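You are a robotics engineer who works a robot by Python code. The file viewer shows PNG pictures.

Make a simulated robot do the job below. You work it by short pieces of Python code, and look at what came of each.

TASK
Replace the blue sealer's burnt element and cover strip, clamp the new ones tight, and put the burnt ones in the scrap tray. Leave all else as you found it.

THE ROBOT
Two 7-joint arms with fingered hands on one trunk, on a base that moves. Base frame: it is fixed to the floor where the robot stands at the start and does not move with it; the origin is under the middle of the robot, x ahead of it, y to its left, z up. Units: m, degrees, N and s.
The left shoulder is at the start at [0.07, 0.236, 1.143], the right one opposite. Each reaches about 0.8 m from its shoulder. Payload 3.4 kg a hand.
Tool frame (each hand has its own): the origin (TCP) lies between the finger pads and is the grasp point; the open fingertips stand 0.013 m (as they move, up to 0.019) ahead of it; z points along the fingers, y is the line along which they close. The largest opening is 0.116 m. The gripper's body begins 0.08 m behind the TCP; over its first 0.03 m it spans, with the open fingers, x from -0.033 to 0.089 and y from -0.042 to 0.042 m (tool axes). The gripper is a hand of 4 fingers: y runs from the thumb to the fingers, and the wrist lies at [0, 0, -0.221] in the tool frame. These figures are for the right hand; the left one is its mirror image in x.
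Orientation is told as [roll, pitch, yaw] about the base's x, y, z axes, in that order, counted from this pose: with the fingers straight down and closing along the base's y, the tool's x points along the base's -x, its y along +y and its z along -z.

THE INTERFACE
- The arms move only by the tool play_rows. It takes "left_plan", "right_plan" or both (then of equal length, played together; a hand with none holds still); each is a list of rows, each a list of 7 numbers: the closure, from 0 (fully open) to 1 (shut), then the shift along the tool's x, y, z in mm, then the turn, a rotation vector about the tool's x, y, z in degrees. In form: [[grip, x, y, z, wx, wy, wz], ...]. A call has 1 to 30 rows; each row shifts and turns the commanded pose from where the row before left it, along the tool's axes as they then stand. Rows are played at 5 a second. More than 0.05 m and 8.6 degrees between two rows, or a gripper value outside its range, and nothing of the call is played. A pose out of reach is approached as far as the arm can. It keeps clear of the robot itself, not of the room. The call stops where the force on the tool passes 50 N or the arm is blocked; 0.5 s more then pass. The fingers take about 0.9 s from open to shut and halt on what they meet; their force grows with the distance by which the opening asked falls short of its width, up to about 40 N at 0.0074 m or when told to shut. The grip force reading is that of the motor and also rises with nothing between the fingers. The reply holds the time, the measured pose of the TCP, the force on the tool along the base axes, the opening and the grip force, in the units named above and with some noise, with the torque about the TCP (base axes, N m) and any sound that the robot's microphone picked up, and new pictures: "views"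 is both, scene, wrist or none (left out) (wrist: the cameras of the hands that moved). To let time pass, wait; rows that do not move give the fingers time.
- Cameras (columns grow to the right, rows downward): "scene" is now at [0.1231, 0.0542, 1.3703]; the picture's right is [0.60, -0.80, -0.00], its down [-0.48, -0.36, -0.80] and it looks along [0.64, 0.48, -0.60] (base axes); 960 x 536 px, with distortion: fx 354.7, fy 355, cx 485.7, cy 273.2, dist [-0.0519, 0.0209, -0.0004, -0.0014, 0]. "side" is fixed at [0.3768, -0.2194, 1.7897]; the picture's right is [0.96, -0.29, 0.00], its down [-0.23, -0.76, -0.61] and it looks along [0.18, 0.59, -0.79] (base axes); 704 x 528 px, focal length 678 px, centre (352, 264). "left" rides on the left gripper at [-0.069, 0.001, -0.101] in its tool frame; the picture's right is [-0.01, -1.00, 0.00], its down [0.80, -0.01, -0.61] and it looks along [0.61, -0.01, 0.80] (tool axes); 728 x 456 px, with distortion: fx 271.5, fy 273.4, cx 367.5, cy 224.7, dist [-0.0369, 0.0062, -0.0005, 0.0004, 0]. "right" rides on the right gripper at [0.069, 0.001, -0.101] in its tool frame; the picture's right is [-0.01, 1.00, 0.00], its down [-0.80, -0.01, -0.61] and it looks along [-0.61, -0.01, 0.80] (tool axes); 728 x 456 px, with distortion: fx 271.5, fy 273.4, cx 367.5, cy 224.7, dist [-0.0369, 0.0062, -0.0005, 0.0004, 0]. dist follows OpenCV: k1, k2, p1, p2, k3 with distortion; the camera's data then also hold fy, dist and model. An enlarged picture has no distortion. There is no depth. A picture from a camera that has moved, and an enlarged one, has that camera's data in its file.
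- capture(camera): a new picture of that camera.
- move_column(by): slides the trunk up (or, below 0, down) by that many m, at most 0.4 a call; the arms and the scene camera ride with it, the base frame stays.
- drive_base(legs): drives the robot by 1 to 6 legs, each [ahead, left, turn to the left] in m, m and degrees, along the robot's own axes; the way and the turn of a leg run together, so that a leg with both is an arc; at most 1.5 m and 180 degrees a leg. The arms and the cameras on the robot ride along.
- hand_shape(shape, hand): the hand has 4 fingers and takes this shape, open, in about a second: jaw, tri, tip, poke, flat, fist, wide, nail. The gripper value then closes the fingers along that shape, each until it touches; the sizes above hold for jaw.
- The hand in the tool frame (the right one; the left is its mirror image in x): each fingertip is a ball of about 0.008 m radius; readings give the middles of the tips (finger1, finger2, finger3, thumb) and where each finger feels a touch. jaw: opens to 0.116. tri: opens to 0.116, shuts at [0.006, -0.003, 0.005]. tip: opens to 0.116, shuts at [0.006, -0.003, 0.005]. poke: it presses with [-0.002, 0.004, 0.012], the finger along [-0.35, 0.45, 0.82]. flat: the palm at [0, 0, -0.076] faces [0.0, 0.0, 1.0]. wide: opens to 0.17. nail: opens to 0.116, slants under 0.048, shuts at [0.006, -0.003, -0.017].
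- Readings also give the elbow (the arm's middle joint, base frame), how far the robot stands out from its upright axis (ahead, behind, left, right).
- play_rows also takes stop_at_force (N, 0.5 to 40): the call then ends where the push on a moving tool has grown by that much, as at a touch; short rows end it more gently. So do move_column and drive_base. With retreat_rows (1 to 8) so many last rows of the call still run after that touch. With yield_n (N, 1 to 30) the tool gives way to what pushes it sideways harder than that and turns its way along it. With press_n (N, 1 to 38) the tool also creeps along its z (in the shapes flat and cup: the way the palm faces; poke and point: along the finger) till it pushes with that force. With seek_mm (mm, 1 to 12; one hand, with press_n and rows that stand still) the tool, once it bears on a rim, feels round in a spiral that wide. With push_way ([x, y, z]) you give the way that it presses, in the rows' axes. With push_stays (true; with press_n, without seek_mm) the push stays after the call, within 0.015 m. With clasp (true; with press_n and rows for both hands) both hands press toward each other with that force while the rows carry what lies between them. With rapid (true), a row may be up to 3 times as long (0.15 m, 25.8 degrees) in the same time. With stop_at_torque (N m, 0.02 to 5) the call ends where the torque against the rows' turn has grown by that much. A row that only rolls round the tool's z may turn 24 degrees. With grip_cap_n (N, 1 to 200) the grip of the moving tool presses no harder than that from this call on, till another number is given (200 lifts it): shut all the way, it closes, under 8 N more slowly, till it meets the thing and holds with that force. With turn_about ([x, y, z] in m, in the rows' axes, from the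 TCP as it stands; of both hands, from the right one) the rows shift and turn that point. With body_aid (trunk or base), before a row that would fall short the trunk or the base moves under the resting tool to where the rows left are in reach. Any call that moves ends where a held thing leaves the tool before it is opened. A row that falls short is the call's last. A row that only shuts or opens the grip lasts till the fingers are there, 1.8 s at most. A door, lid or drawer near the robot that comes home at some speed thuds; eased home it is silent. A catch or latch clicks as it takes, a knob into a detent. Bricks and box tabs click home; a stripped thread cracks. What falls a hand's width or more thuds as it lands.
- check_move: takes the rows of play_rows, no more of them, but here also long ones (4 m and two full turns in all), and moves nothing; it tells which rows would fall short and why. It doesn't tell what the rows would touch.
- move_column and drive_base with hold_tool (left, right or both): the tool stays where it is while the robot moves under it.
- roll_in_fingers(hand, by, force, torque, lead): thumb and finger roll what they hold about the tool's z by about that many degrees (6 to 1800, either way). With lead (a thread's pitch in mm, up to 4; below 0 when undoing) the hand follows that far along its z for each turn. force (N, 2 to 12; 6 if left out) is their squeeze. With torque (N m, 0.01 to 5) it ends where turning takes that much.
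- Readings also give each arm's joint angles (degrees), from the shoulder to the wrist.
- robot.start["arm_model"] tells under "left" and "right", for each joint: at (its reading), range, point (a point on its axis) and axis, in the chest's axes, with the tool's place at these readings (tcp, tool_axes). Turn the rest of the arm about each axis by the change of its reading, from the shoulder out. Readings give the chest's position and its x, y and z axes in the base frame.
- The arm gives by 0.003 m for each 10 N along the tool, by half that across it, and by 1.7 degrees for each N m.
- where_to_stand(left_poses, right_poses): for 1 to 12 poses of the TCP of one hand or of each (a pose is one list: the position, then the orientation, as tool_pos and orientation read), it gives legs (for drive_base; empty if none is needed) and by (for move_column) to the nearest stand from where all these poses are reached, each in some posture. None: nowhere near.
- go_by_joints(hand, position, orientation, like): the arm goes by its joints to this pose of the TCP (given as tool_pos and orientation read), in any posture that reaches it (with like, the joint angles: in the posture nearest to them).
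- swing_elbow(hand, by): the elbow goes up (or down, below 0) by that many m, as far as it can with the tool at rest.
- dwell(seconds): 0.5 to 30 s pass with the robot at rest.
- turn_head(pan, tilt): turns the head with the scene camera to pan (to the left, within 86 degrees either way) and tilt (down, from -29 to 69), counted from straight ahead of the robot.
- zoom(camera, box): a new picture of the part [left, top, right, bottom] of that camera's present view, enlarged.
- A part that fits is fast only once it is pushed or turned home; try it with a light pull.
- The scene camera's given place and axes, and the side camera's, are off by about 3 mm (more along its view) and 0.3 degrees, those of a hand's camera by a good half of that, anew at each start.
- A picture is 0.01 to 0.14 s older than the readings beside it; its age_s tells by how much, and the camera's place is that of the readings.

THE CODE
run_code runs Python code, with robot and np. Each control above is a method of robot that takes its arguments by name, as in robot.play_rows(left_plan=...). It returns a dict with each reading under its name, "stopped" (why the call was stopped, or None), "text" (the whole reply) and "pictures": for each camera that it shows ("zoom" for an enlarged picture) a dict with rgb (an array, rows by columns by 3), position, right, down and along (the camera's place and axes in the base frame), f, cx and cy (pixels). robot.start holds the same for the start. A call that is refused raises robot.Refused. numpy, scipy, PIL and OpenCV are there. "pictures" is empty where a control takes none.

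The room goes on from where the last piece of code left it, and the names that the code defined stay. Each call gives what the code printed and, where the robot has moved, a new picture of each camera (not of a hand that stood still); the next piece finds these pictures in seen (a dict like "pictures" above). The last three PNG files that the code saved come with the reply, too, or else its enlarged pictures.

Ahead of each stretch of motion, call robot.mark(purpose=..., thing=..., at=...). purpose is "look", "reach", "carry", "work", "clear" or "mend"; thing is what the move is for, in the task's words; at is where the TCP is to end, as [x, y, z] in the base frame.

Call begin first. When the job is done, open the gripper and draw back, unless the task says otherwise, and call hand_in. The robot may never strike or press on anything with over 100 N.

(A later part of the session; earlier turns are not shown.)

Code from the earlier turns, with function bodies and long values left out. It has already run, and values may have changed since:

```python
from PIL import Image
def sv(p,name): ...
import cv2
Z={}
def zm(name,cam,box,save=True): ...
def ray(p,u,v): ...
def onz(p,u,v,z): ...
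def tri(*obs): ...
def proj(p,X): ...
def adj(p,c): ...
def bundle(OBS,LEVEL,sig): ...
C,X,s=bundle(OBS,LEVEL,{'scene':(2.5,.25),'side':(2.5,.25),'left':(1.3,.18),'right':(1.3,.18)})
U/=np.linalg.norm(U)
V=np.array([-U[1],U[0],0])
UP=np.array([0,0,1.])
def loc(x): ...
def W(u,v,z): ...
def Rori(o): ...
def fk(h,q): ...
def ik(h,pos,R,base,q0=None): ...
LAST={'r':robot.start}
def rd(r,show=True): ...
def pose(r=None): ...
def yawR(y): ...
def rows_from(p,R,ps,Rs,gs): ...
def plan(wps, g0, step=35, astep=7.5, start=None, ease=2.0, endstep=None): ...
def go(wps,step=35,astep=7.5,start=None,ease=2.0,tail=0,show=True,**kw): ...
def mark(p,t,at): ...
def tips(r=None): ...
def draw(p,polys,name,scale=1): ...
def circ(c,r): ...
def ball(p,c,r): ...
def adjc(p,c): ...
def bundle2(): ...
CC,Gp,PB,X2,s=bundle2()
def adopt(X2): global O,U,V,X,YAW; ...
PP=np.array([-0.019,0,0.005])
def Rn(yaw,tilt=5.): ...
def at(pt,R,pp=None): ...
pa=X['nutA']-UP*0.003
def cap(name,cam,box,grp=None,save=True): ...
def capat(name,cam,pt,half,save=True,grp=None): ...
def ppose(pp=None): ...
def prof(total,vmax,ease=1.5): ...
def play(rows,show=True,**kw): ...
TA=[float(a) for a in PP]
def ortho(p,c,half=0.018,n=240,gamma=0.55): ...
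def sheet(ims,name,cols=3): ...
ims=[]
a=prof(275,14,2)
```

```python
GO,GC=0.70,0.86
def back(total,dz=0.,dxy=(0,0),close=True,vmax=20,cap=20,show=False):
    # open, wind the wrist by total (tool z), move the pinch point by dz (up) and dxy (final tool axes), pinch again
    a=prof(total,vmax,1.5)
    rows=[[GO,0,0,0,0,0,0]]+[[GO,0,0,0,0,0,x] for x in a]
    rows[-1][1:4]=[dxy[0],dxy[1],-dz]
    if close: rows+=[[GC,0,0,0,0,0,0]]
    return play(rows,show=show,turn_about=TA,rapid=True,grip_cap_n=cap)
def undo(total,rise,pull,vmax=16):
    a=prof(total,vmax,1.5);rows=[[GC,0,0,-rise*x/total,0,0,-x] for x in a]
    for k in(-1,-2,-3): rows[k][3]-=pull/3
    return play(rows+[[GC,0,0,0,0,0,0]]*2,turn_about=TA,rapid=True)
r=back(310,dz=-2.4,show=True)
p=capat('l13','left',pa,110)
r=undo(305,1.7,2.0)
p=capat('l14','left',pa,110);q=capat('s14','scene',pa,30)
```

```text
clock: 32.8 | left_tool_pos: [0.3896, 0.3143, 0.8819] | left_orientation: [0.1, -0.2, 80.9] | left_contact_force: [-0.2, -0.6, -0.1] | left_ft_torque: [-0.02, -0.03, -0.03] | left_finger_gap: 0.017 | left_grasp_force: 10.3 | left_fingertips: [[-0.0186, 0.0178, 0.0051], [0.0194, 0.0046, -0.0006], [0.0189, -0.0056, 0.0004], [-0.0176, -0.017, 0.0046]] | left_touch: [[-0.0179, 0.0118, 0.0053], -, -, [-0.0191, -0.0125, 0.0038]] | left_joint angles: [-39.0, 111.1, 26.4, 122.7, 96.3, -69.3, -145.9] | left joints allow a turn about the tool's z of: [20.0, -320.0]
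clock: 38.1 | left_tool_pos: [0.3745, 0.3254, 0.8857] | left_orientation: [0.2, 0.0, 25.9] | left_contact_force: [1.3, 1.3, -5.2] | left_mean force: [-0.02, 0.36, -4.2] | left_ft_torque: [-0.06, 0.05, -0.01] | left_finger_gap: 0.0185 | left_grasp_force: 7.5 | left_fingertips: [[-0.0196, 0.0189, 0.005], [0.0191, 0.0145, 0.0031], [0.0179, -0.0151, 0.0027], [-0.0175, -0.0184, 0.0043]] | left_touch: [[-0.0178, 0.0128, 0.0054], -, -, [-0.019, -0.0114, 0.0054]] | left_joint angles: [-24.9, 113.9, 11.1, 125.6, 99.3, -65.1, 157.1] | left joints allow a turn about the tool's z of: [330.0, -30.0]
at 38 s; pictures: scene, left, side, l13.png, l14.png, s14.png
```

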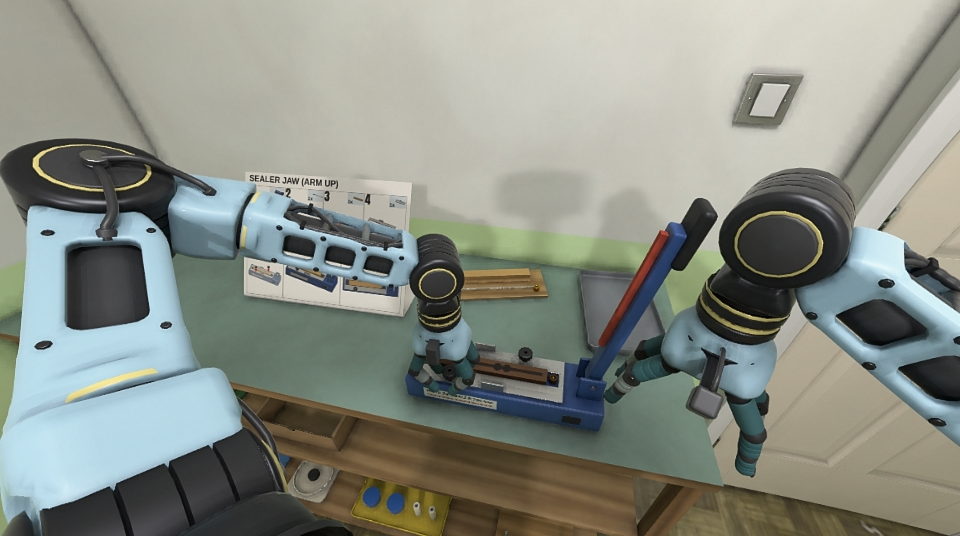

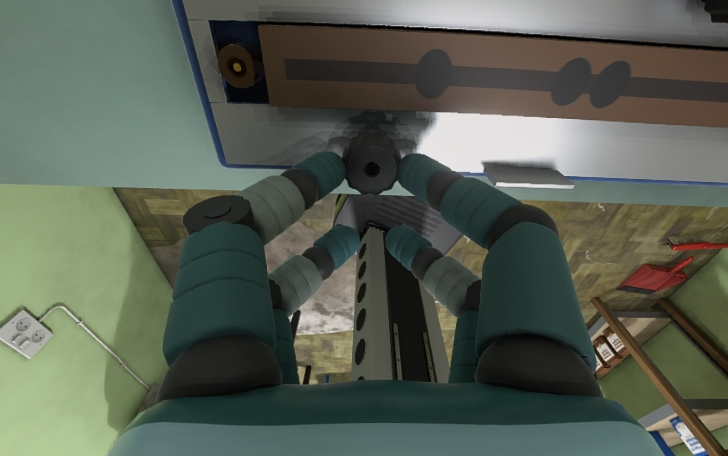

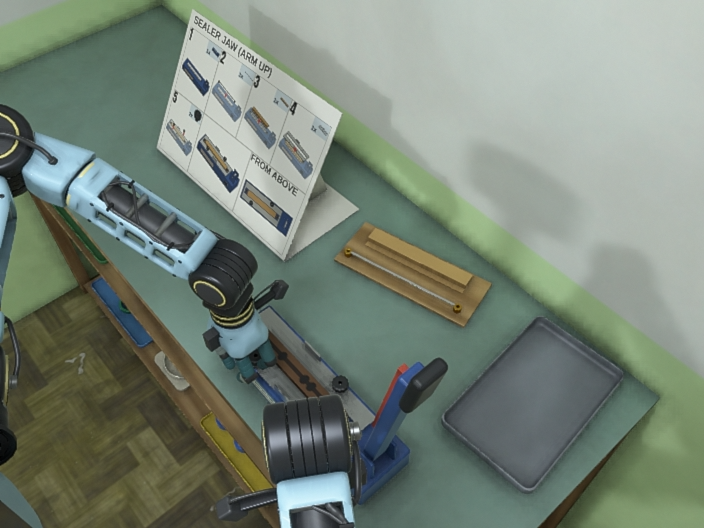

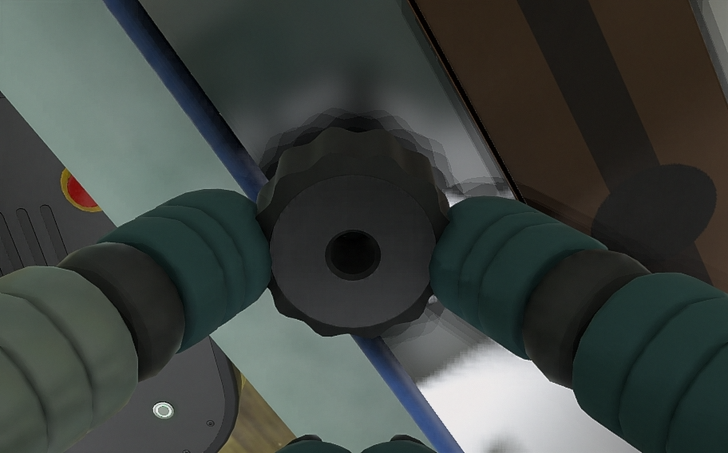

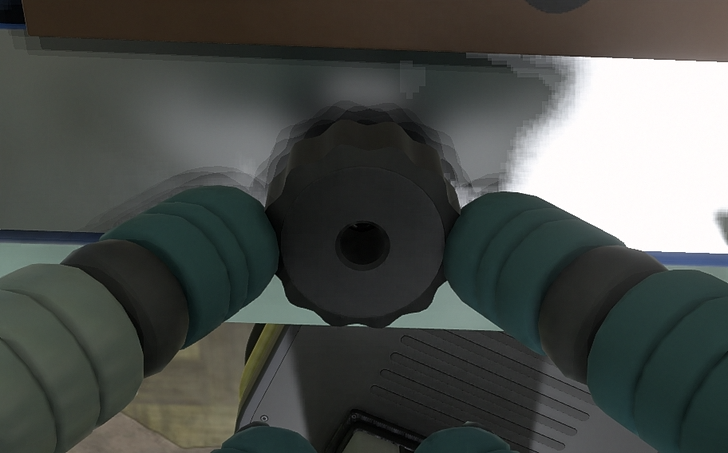

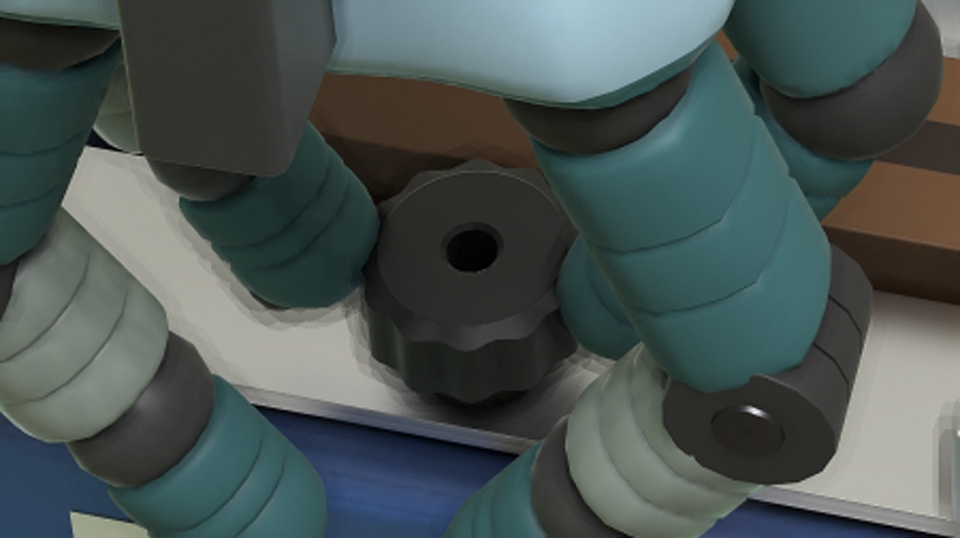

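```python
r=back(310,dz=-2.8,show=True)
p=capat('l13','left',pa,110)
r=undo(310,1.0,2.0)
p=capat('l14','left',pa,110);q=capat('s15','scene',pa,30)
```

```text
clock: 44.6 | left_tool_pos: [0.3885, 0.3155, 0.8849] | left_orientation: [-0.1, -0.1, 75.9] | left_contact_force: [-0.2, 0.8, -0.6] | left_ft_torque: [0.01, 0.0, 0.03] | left_finger_gap: 0.0192 | left_grasp_force: 16.0 | left_fingertips: [[-0.0196, 0.0189, 0.005], [0.0181, 0.0056, 0.0], [0.0196, -0.0048, 0.0001], [-0.0179, -0.0166, 0.0041]] | left_touch: [[-0.0176, 0.0145, 0.0047], -, -, [-0.0194, -0.011, 0.0044]] | left_joint angles: [-38.5, 110.6, 26.5, 123.0, 96.2, -70.0, -150.8] | left joints allow a turn about the tool's z of: [20.0, -340.0]
clock: 49.6 | left_tool_pos: [0.3753, 0.3251, 0.8856] | left_orientation: [0.1, 0.1, 26.0] | left_contact_force: [-1.1, 1.9, -3.8] | left_mean force: [-1.59, 1.83, -4.42] | left_ft_torque: [-0.03, 0.12, 0.01] | left_finger_gap: 0.0191 | left_grasp_force: 15.4 | left_fingertips: [[-0.0191, 0.0183, 0.0043], [0.0181, 0.0056, 0.0], [0.0185, -0.0057, -0.0005], [-0.0179, -0.0166, 0.0041]] | left_touch: [[-0.0176, 0.0131, 0.0053], -, -, [-0.0195, -0.0108, 0.0043]] | left_joint angles: [-24.9, 114.6, 11.2, 125.5, 100.0, -65.0, 157.1] | left joints allow a turn about the tool's z of: [330.0, -30.0]
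at 50 s; pictures: scene, side, l13.png, l14.png, s15.png
```

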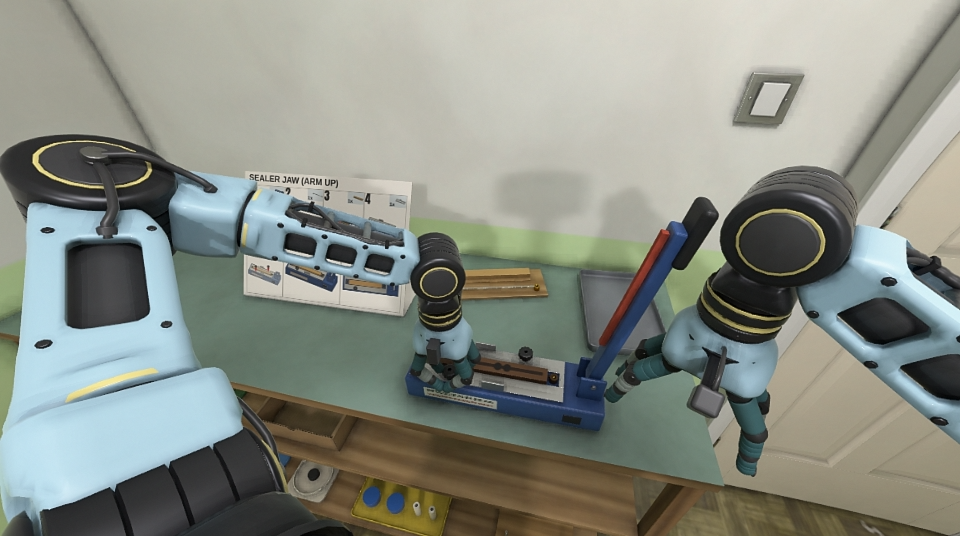

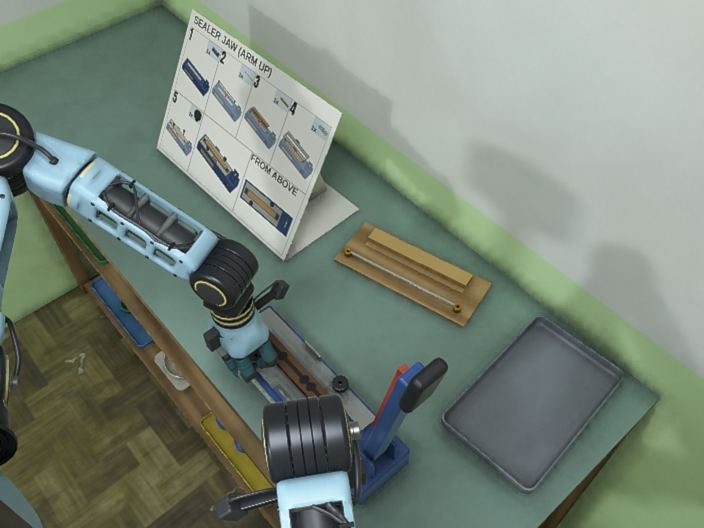

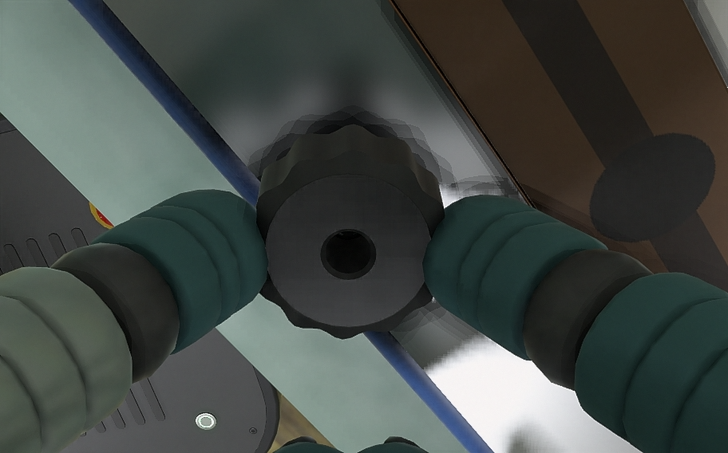

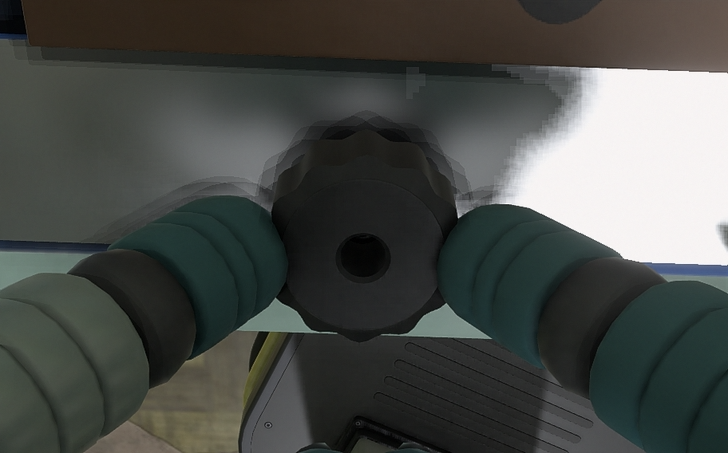

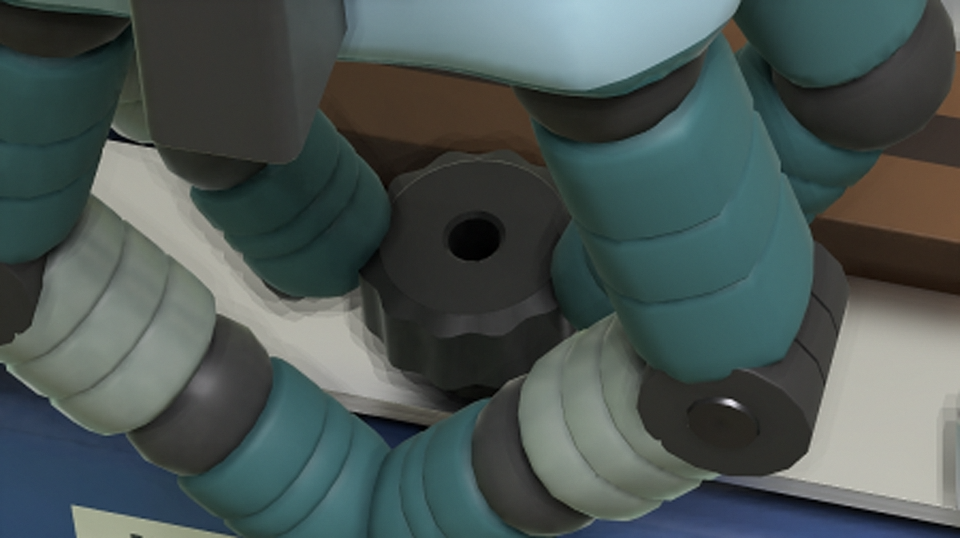

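```python
r=back(310,dz=-3.8,show=True)
p=capat('l13','left',pa,110)
r=undo(310,0.7,2.0)
p=capat('l14','left',pa,110);q=capat('s16','scene',pa,30)
```

```text
clock: 56.0 | left_tool_pos: [0.3876, 0.3139, 0.8835] | left_orientation: [0.0, -0.1, 75.7] | left_contact_force: [1.6, 0.8, 0.0] | left_ft_torque: [0.01, 0.02, -0.03] | left_finger_gap: 0.0174 | left_grasp_force: 11.4 | left_fingertips: [[-0.0181, 0.0176, 0.0043], [0.0184, 0.0064, 0.0015], [0.0194, -0.0054, 0.0002], [-0.0179, -0.0166, 0.0041]] | left_touch: [[-0.0174, 0.0137, 0.0044], -, -, [-0.0192, -0.0119, 0.004]] | left_joint angles: [-38.2, 110.3, 26.4, 123.3, 96.1, -70.2, -151.0] | left joints allow a turn about the tool's z of: [20.0, -340.0]
clock: 61.2 | left_tool_pos: [0.3751, 0.3258, 0.8864] | left_orientation: [0.3, 0.1, 26.0] | left_contact_force: [1.4, -0.8, -3.4] | left_mean force: [-0.19, -0.33, -4.04] | left_ft_torque: [-0.02, 0.05, -0.02] | left_finger_gap: 0.0163 | left_grasp_force: 3.9 | left_fingertips: [[-0.0187, 0.0191, 0.005], [0.0193, 0.0138, 0.0033], [0.019, -0.0132, 0.0039], [-0.0175, -0.018, 0.0053]] | left_touch: [[-0.0164, 0.0129, 0.0055], -, -, [-0.0191, -0.0118, 0.0046]] | left_joint angles: [-24.7, 114.2, 11.2, 125.6, 99.8, -65.4, 157.0] | left joints allow a turn about the tool's z of: [330.0, -30.0]
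at 61 s; pictures: scene, side, l13.png, l14.png, s16.png
```

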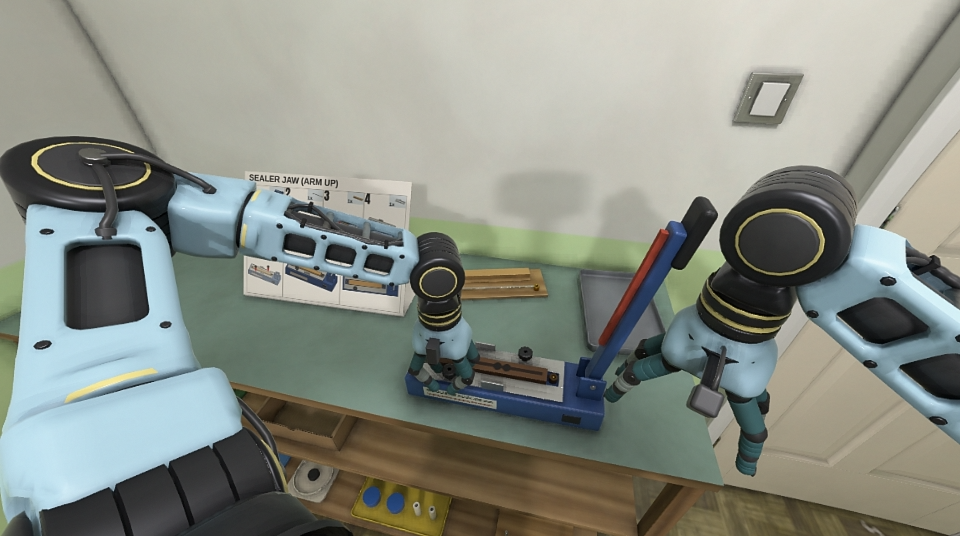

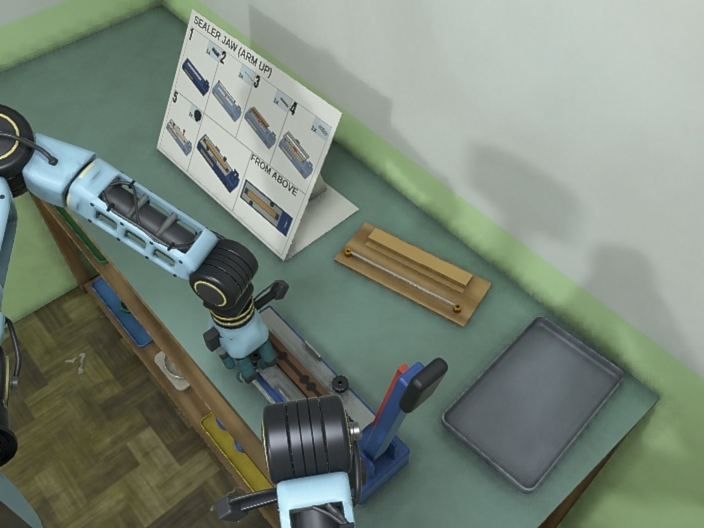

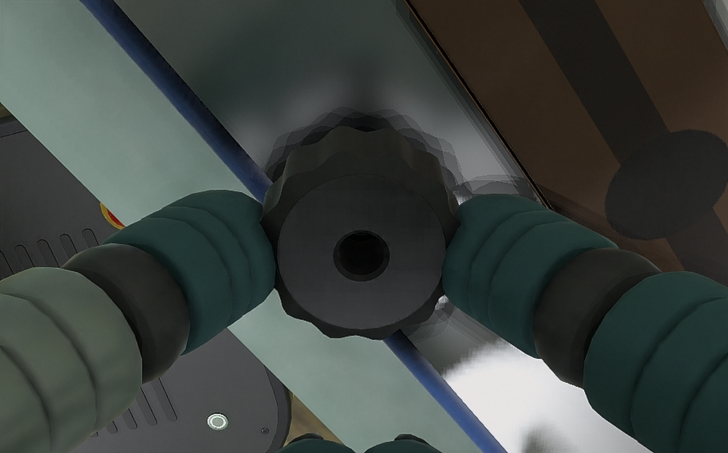

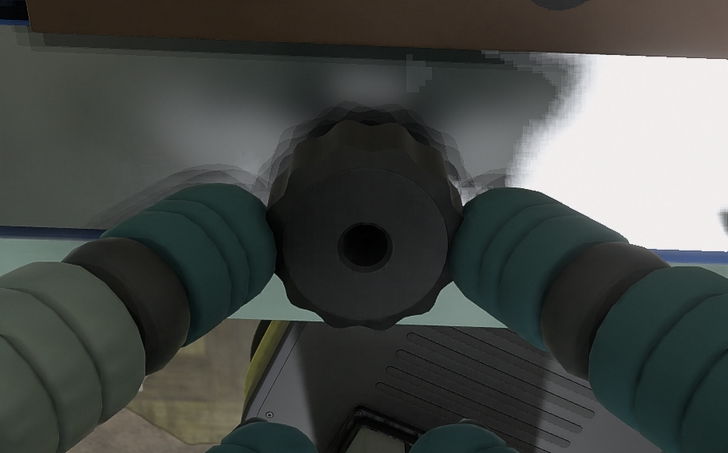

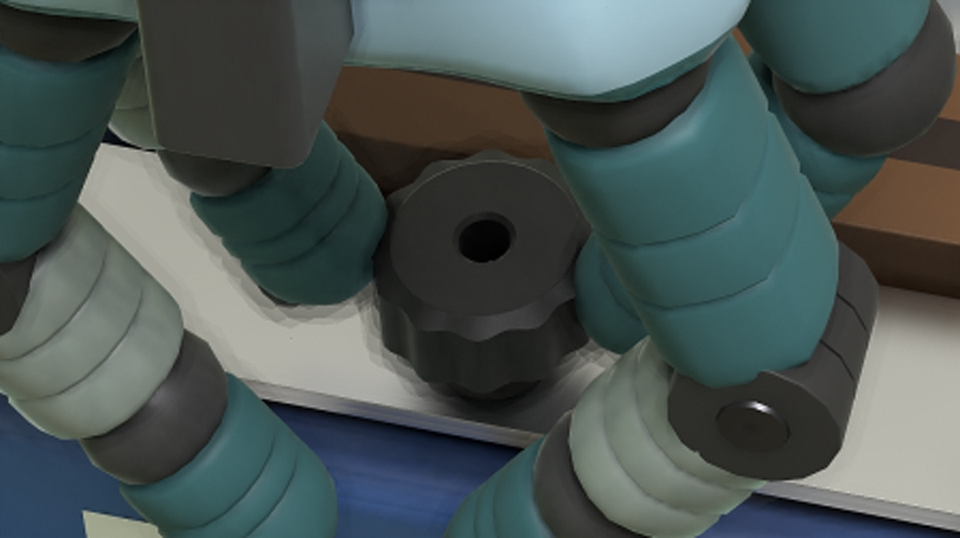

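```python
GC=1.0
r=back(310,dz=-2.6,show=True,cap=16)
p=capat('l13','left',pa,110)
r=undo(310,0.7,2.0)
p=capat('l14','left',pa,110);q=capat('s17','scene',pa,30)
```

```text
clock: 66.8 | left_tool_pos: [0.388, 0.3149, 0.8851] | left_orientation: [0.0, 0.0, 75.7] | left_contact_force: [-0.8, 0.5, -0.4] | left_ft_torque: [0.0, 0.0, 0.02] | left_finger_gap: 0.0187 | left_grasp_force: 0.1 | left_fingertips: [[-0.0193, 0.0217, 0.0051], [0.019, 0.012, 0.0043], [0.0193, -0.0118, 0.0041], [-0.0182, -0.0191, 0.0044]] | left_joint angles: [-38.0, 110.3, 26.4, 123.2, 96.3, -70.3, -151.2] | left joints allow a turn about the tool's z of: [20.0, -340.0]
clock: 72.6 | left_tool_pos: [0.3767, 0.3257, 0.8859] | left_orientation: [0.0, 0.1, 25.8] | left_contact_force: [0.0, 0.2, -0.1] | left_mean force: [-0.27, 0.36, -0.32] | left_ft_torque: [0.01, 0.02, -0.03] | left_finger_gap: 0.0139 | left_grasp_force: 7.2 | left_fingertips: [[-0.0182, 0.0192, 0.0036], [0.0196, 0.0079, 0.003], [0.0182, -0.0046, 0.0029], [-0.0178, -0.0175, 0.0045]] | left_touch: [[-0.0184, 0.0134, 0.0045], -, -, [-0.0192, -0.012, 0.0052]] | left_joint angles: [-24.4, 113.9, 11.1, 125.4, 99.9, -65.5, 156.5] | left joints allow a turn about the tool's z of: [330.0, -30.0]
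at 73 s; pictures: scene, side, l13.png, l14.png, s17.png
```

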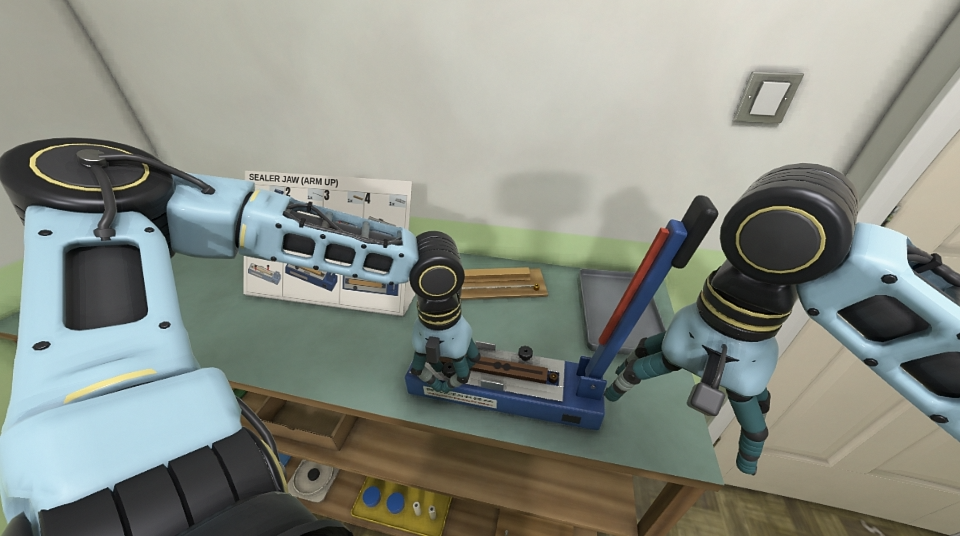

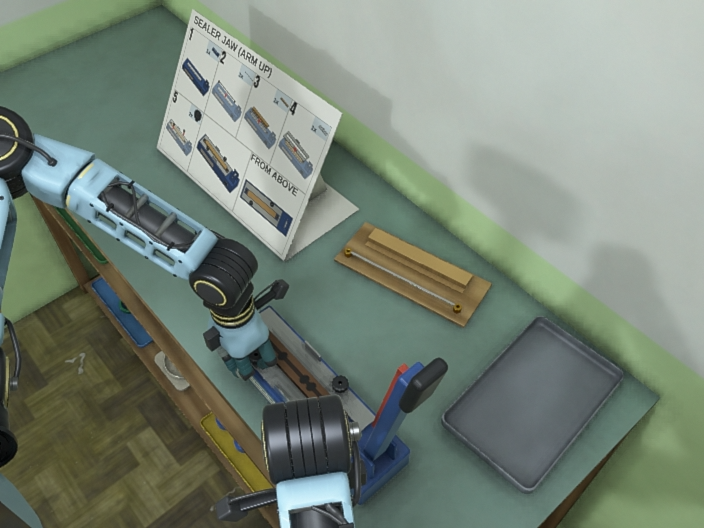

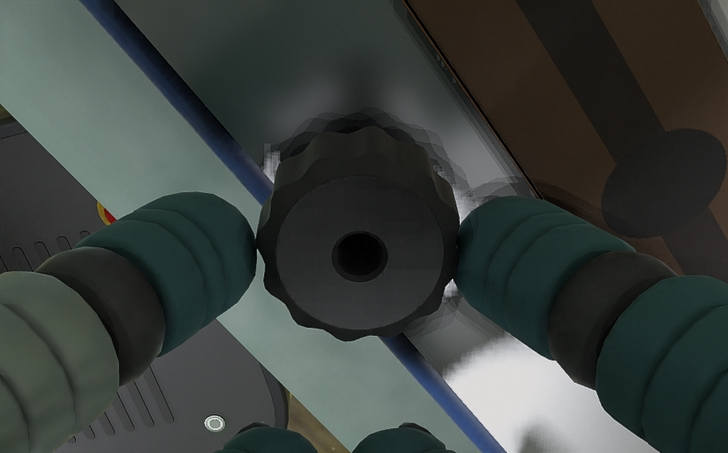

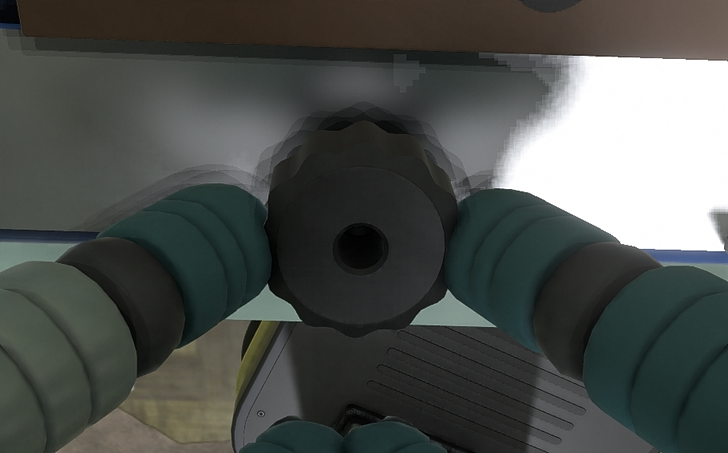

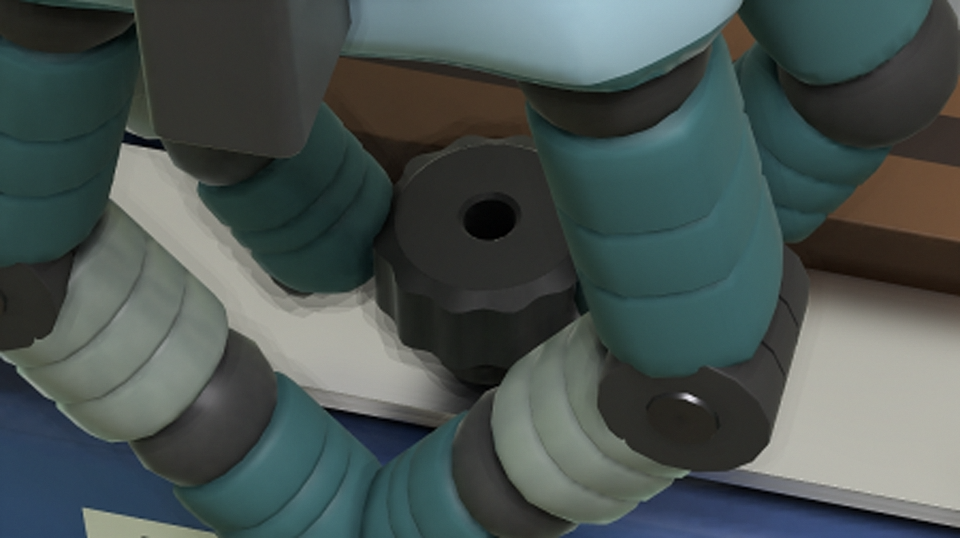

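```python
def gop(wps,pp=None,**kw):
    pp=PP if pp is None else pp
    return go([(at(p,R,pp),R,g) for p,R,g in wps],**kw)
p,R=ppose();R=yawR(25);PA=W(-70,125,817.5)
mark('carry','front clamp nut',at(PA,R))
r=gop([(p+UP*0.035,R,1),(PA+UP*0.098,R,1),(PA+UP*0.008,R,1)],step=30,ease=3)
p=capat('l15','left',ppose()[0],110);q=capat('s18','scene',PA,60)
```

```text
clock: 75.7 | left_tool_pos: [0.5161, 0.4001, 0.8315] | left_orientation: [0.0, -0.3, 24.9] | left_contact_force: [0.0, 0.5, 0.9] | left_ft_torque: [0.01, 0.01, 0.0] | left_finger_gap: 0.013 | left_grasp_force: 7.0 | left_fingertips: [[-0.0185, 0.0179, 0.0044], [0.0196, 0.0079, 0.003], [0.0182, -0.0046, 0.0029], [-0.0178, -0.0175, 0.0045]] | left_touch: [[-0.0171, 0.013, 0.0039], -, -, [-0.0191, -0.012, 0.0046]] | left_joint angles: [-61.6, 130.8, 29.1, 80.7, 118.3, -57.4, 128.2] | left joints allow a turn about the tool's z of: [300.0, -50.0]
at 76 s; pictures: scene, left, side, l15.png, s18.png
```

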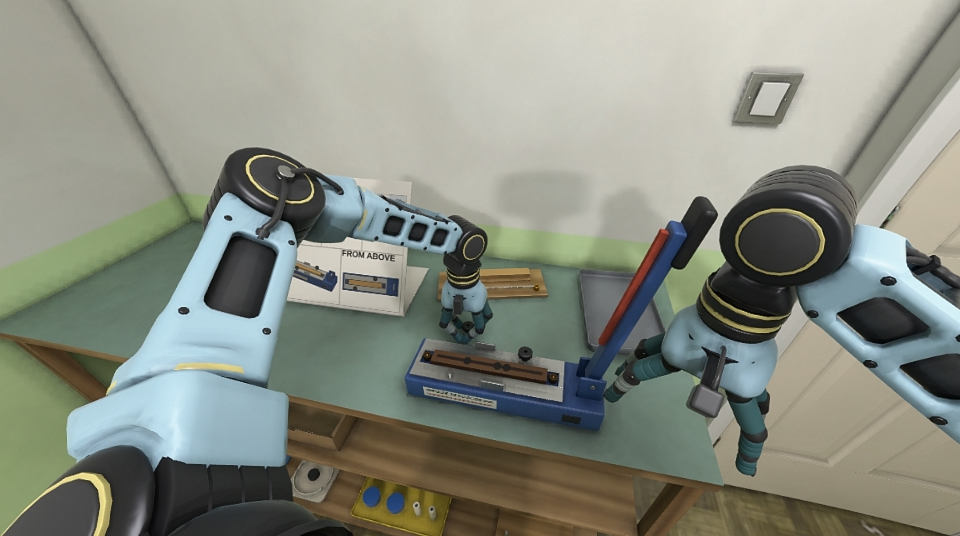

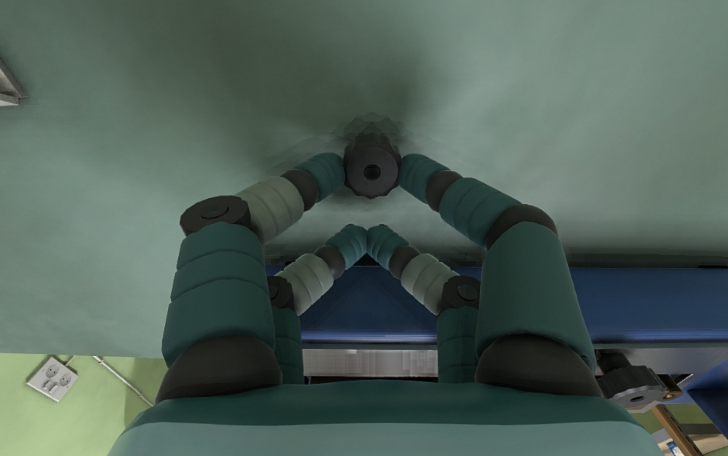

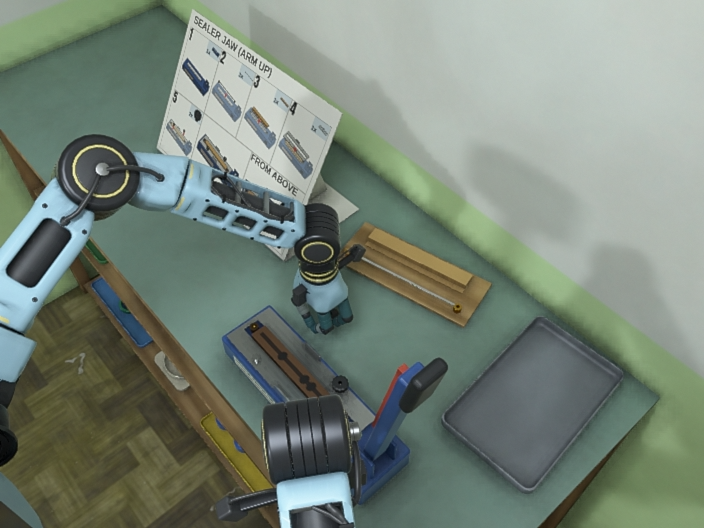

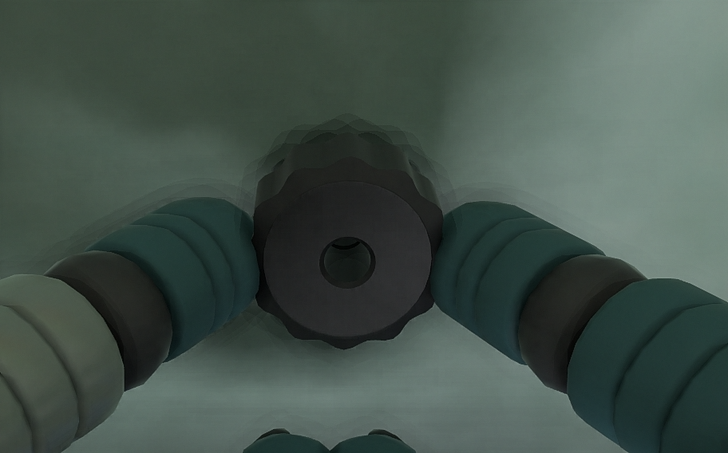

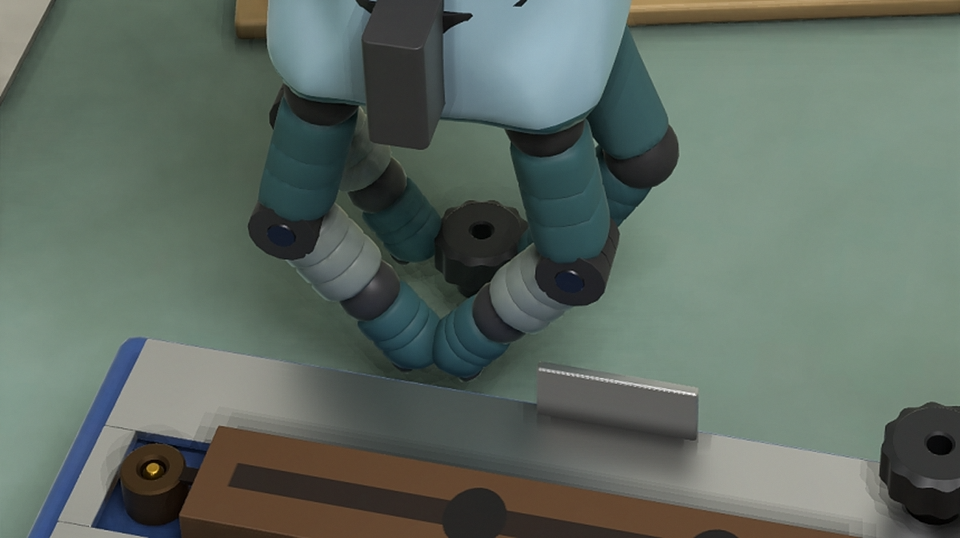

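```python
r=play([[1,0,0,2.2,0,0,0]]*6,stop_at_force=2)
print(loc(ppose()[0]))
p=capat('l16','left',ppose()[0],110)
```

```text
STOPPED stopped in row 6 (left hand): the force on the tool changed by as much as was asked; the commanded pose now lies on the row's line, as far along as the tool got
clock: 77.6 | left_tool_pos: [0.5154, 0.4005, 0.8195] | left_orientation: [0.0, -0.3, 24.9] | left_contact_force: [-1.0, 0.2, -0.2] | left_ft_torque: [0.0, 0.0, 0.0] | left_finger_gap: 0.0147 | left_grasp_force: 8.4 | left_fingertips: [[-0.0185, 0.0179, 0.0044], [0.0196, 0.0079, 0.003], [0.019, -0.0035, 0.0028], [-0.0185, -0.0165, 0.0035]] | left_touch: [[-0.0177, 0.0123, 0.0041], -, -, [-0.0198, -0.0104, 0.0031]] | left_joint angles: [-63.2, 131.2, 29.2, 80.3, 118.2, -55.9, 128.3] | left joints allow a turn about the tool's z of: [300.0, -50.0] | stopped in row 6 (left hand): the force on the tool changed by as much as was asked; the commanded pose now lies on the row's line, as far along as the tool got
[-69.5 125.2 814.6]
at 78 s; pictures: scene, left, side, l16.png
```

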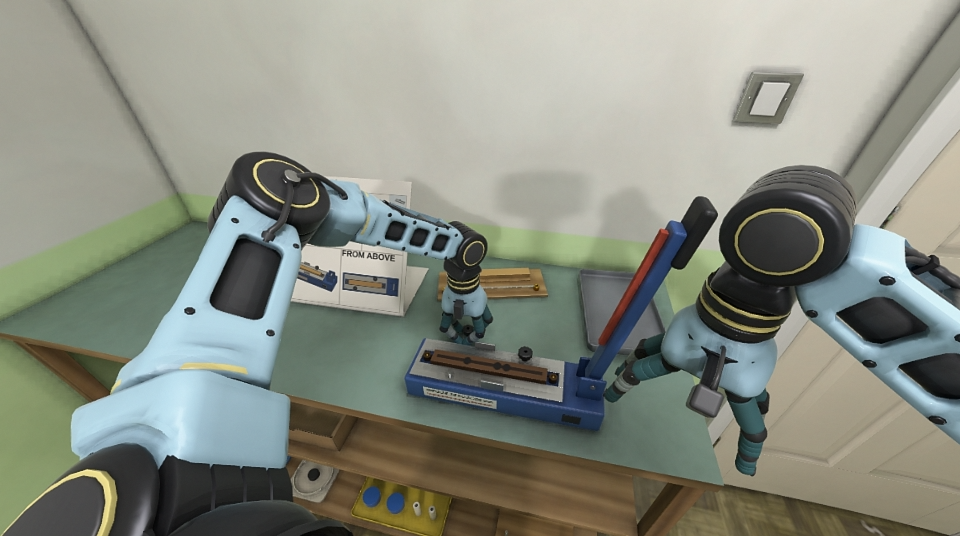

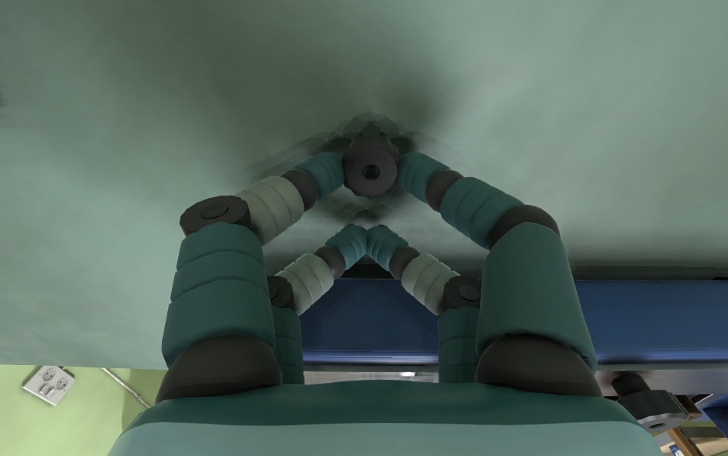

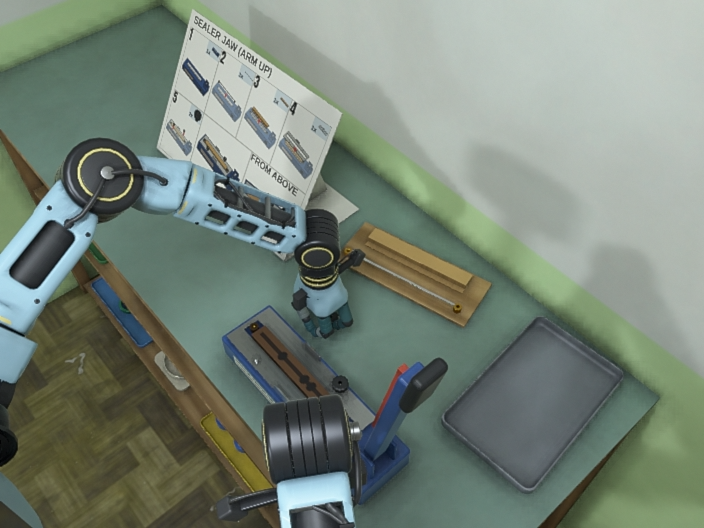

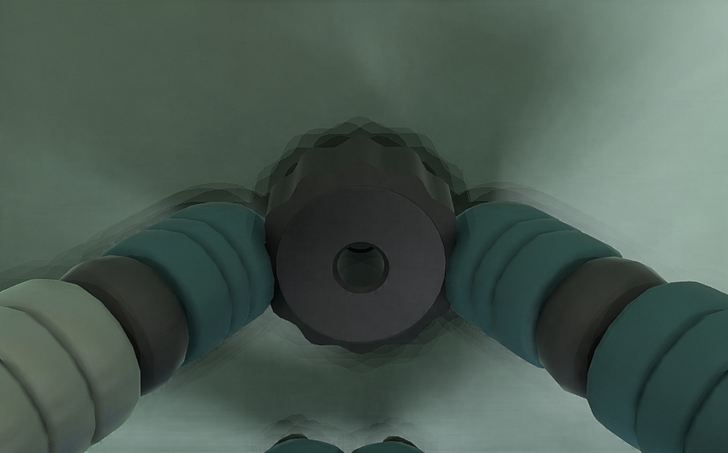

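```python
def planY(wps,g0,y0,step=35,astep=18,ease=2.0,p0=None):
    # vertical hand; wps of (pinch point, yaw, grip); yaw may run past 180
    p,R=ppose() if p0 is None else p0
    K=np.array([np.r_[p*1000/step,y0/astep,g0]]+[np.r_[np.array(a)*1000/step,b/astep,g] for a,b,g in wps])
    sl=lambda D:np.maximum(np.linalg.norm(D[:,:3],axis=1),np.abs(D[:,3]))
    pts=[K[0]]
    for i in range(1,len(K)-1):
        a,b,c=K[i-1],K[i],K[i+1];la=sl((b-a)[None])[0];lc=sl((c-b)[None])[0];rr=min(0.4*la,0.4*lc,1.0)
        s=b+(a-b)*rr/max(la,1e-9);e=b+(c-b)*rr/max(lc,1e-9)
        pts+=[(1-t)**2*s+2*t*(1-t)*b+t*t*e for t in np.linspace(0,1,9)]
    pts=np.array(pts+[K[-1]]);s=np.r_[0,np.cumsum(sl(np.diff(pts,axis=0))+1e-9)]
    ss=np.cumsum(prof(s[-1],1,ease));Q=np.array([np.interp(ss,s,pts[:,j]) for j in range(5)]).T
    return rows_from(p,R,Q[:,:3]*step/1000,[yawR(y*astep) for y in Q[:,3]],Q[:,4])
def yaw_now(near):
    y=LAST['r']['left_orientation'][2];return y+360*round((near-y)/360)
pb=X['nutB']-UP*0.003;p,R=ppose();PA_=p.copy()
mark('clear','front clamp nut',at(p,R))
r=play([[GO,0,0,0,0,0,0]],show=False)
capat('l17','left',p,110)
mark('reach','rear clamp nut',at(pb,yawR(-294)))
rows=planY([(np.r_[p[:2],0.908],20,GO),(pb+UP*0.03,-288,GO),(pb,-294,GO)],GO,yaw_now(25),step=30,astep=19)
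print(len(rows))
r=play(rows,turn_about=TA,rapid=True)
print(loc(ppose()[0]));capat('l18','left',pb,110);
```

```text
22
clock: 83.6 | left_tool_pos: [0.494, 0.2326, 0.8834] | left_orientation: [0.3, -0.2, 66.0] | left_contact_force: [-0.1, -0.4, -0.1] | left_ft_torque: [0.0, 0.0, 0.01] | left_finger_gap: 0.0361 | left_grasp_force: 0.0 | left_fingertips: [[-0.0182, 0.026, 0.0036], [0.0186, 0.0251, 0.0039], [0.0191, -0.0252, 0.004], [-0.0185, -0.0253, 0.0035]] | left_joint angles: [-63.1, 136.7, 48.8, 98.0, 107.2, -66.9, -159.8] | left joints allow a turn about the tool's z of: [10.0, -330.0]
[ 62.1  31.5 878.5]
at 84 s; pictures: scene, left, side, l17.png, l18.png
```

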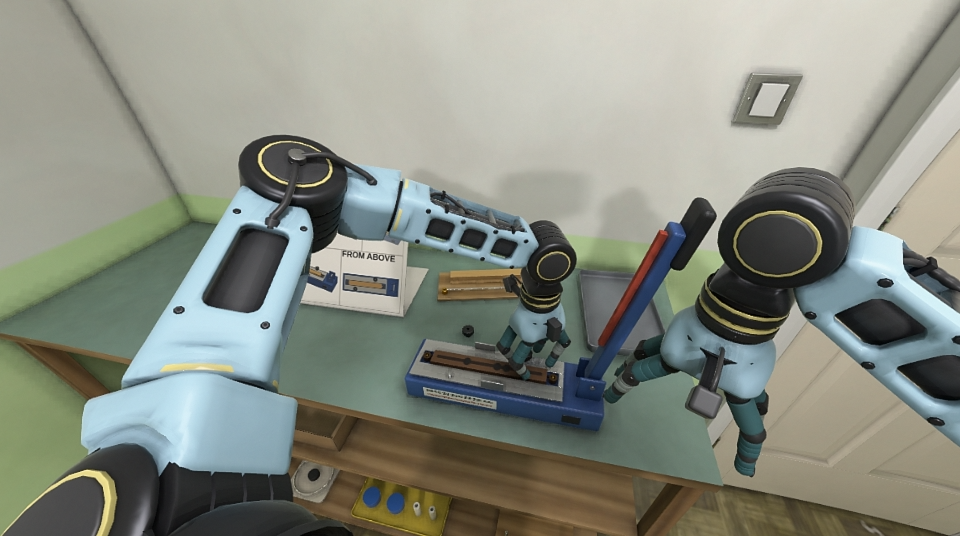

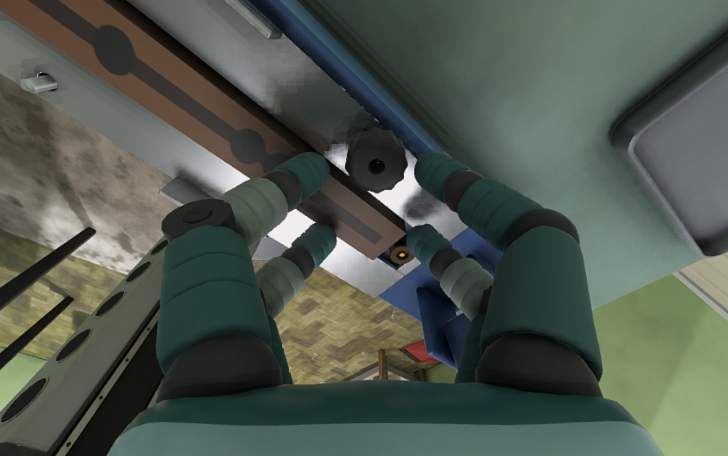

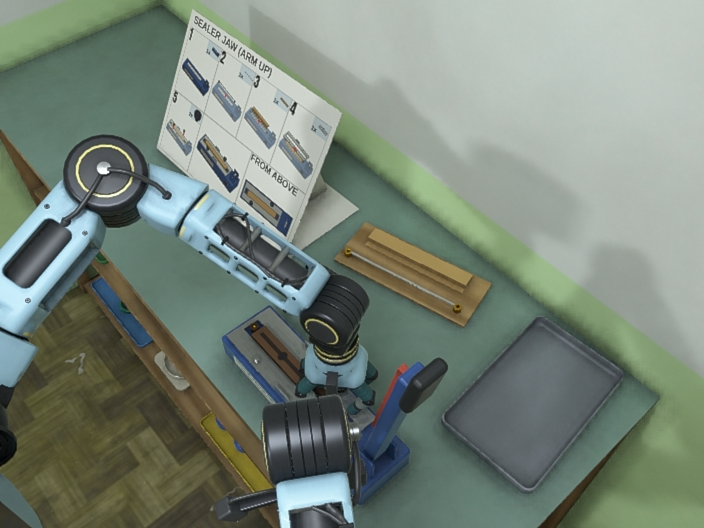

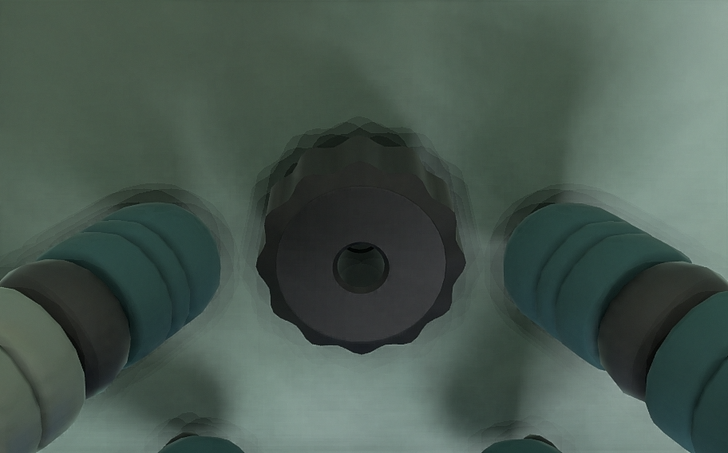

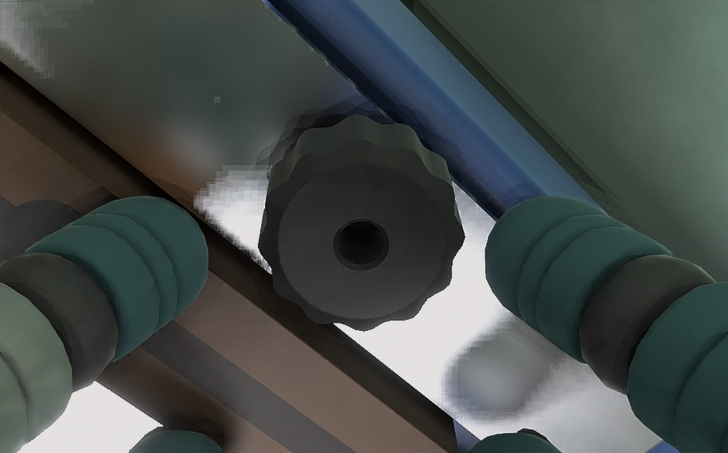

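```python
mark('work','rear clamp nut',at(pb,yawR(30)))
r=play([[GO,-2,-1.7,0.7,0,0,0],[0.9,0,0,0,0,0,0],[0.9,0,0,0,0,0,0]],grip_cap_n=25)
capat('l19','left',pb,110)
def tq():
    r=LAST['r'];p,R=pose();f=np.array(r.get('left_mean force',r['left_contact_force']));t=np.array(r['left_ft_torque'])-np.cross(R@PP,f);print('torque about nut',np.round(t[2],3))
r=play([[0.9,0,0,0,0,0,-3],[0.9,0,0,0,0,0,-4],[0.9,0,0,0,0,0,-3]],turn_about=TA);tq()
capat('l20','left',pb,110);
```

```text
clock: 85.1 | left_tool_pos: [0.4963, 0.2365, 0.8815] | left_orientation: [0.3, -0.2, 65.9] | left_contact_force: [-0.6, 0.7, -0.1] | left_mean force: [-0.68, -0.65, -0.11] | left_ft_torque: [-0.01, 0.03, -0.07] | left_finger_gap: 0.0216 | left_grasp_force: 25.1 | left_fingertips: [[-0.0188, 0.0183, 0.0033], [0.0182, 0.0044, -0.0005], [0.0184, -0.0053, -0.0006], [-0.0191, -0.0169, 0.0033]] | left_touch: [[-0.0171, 0.0135, 0.0033], -, -, [-0.0198, -0.0113, 0.0028]] | left_joint angles: [-63.5, 136.9, 48.8, 97.2, 107.4, -66.8, -160.5] | left joints allow a turn about the tool's z of: [10.0, -340.0]
clock: 86.4 | left_tool_pos: [0.5007, 0.2349, 0.8821] | left_orientation: [0.5, 0.0, 76.0] | left_contact_force: [-2.4, 0.2, 0.3] | left_ft_torque: [-0.01, 0.07, -0.04] | left_finger_gap: 0.0216 | left_grasp_force: 24.9 | left_fingertips: [[-0.0188, 0.0183, 0.0033], [0.0182, 0.0044, -0.0005], [0.0184, -0.0053, -0.0006], [-0.0195, -0.0155, 0.0034]] | left_touch: [[-0.017, 0.0146, 0.0043], -, -, [-0.0206, -0.0121, 0.003]] | left_joint angles: [-63.4, 138.0, 48.3, 95.9, 108.6, -66.5, -151.2] | left joints allow a turn about the tool's z of: [20.0, -330.0]
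torque about nut -0.085
at 86 s; pictures: scene, left, side, l19.png, l20.png
```

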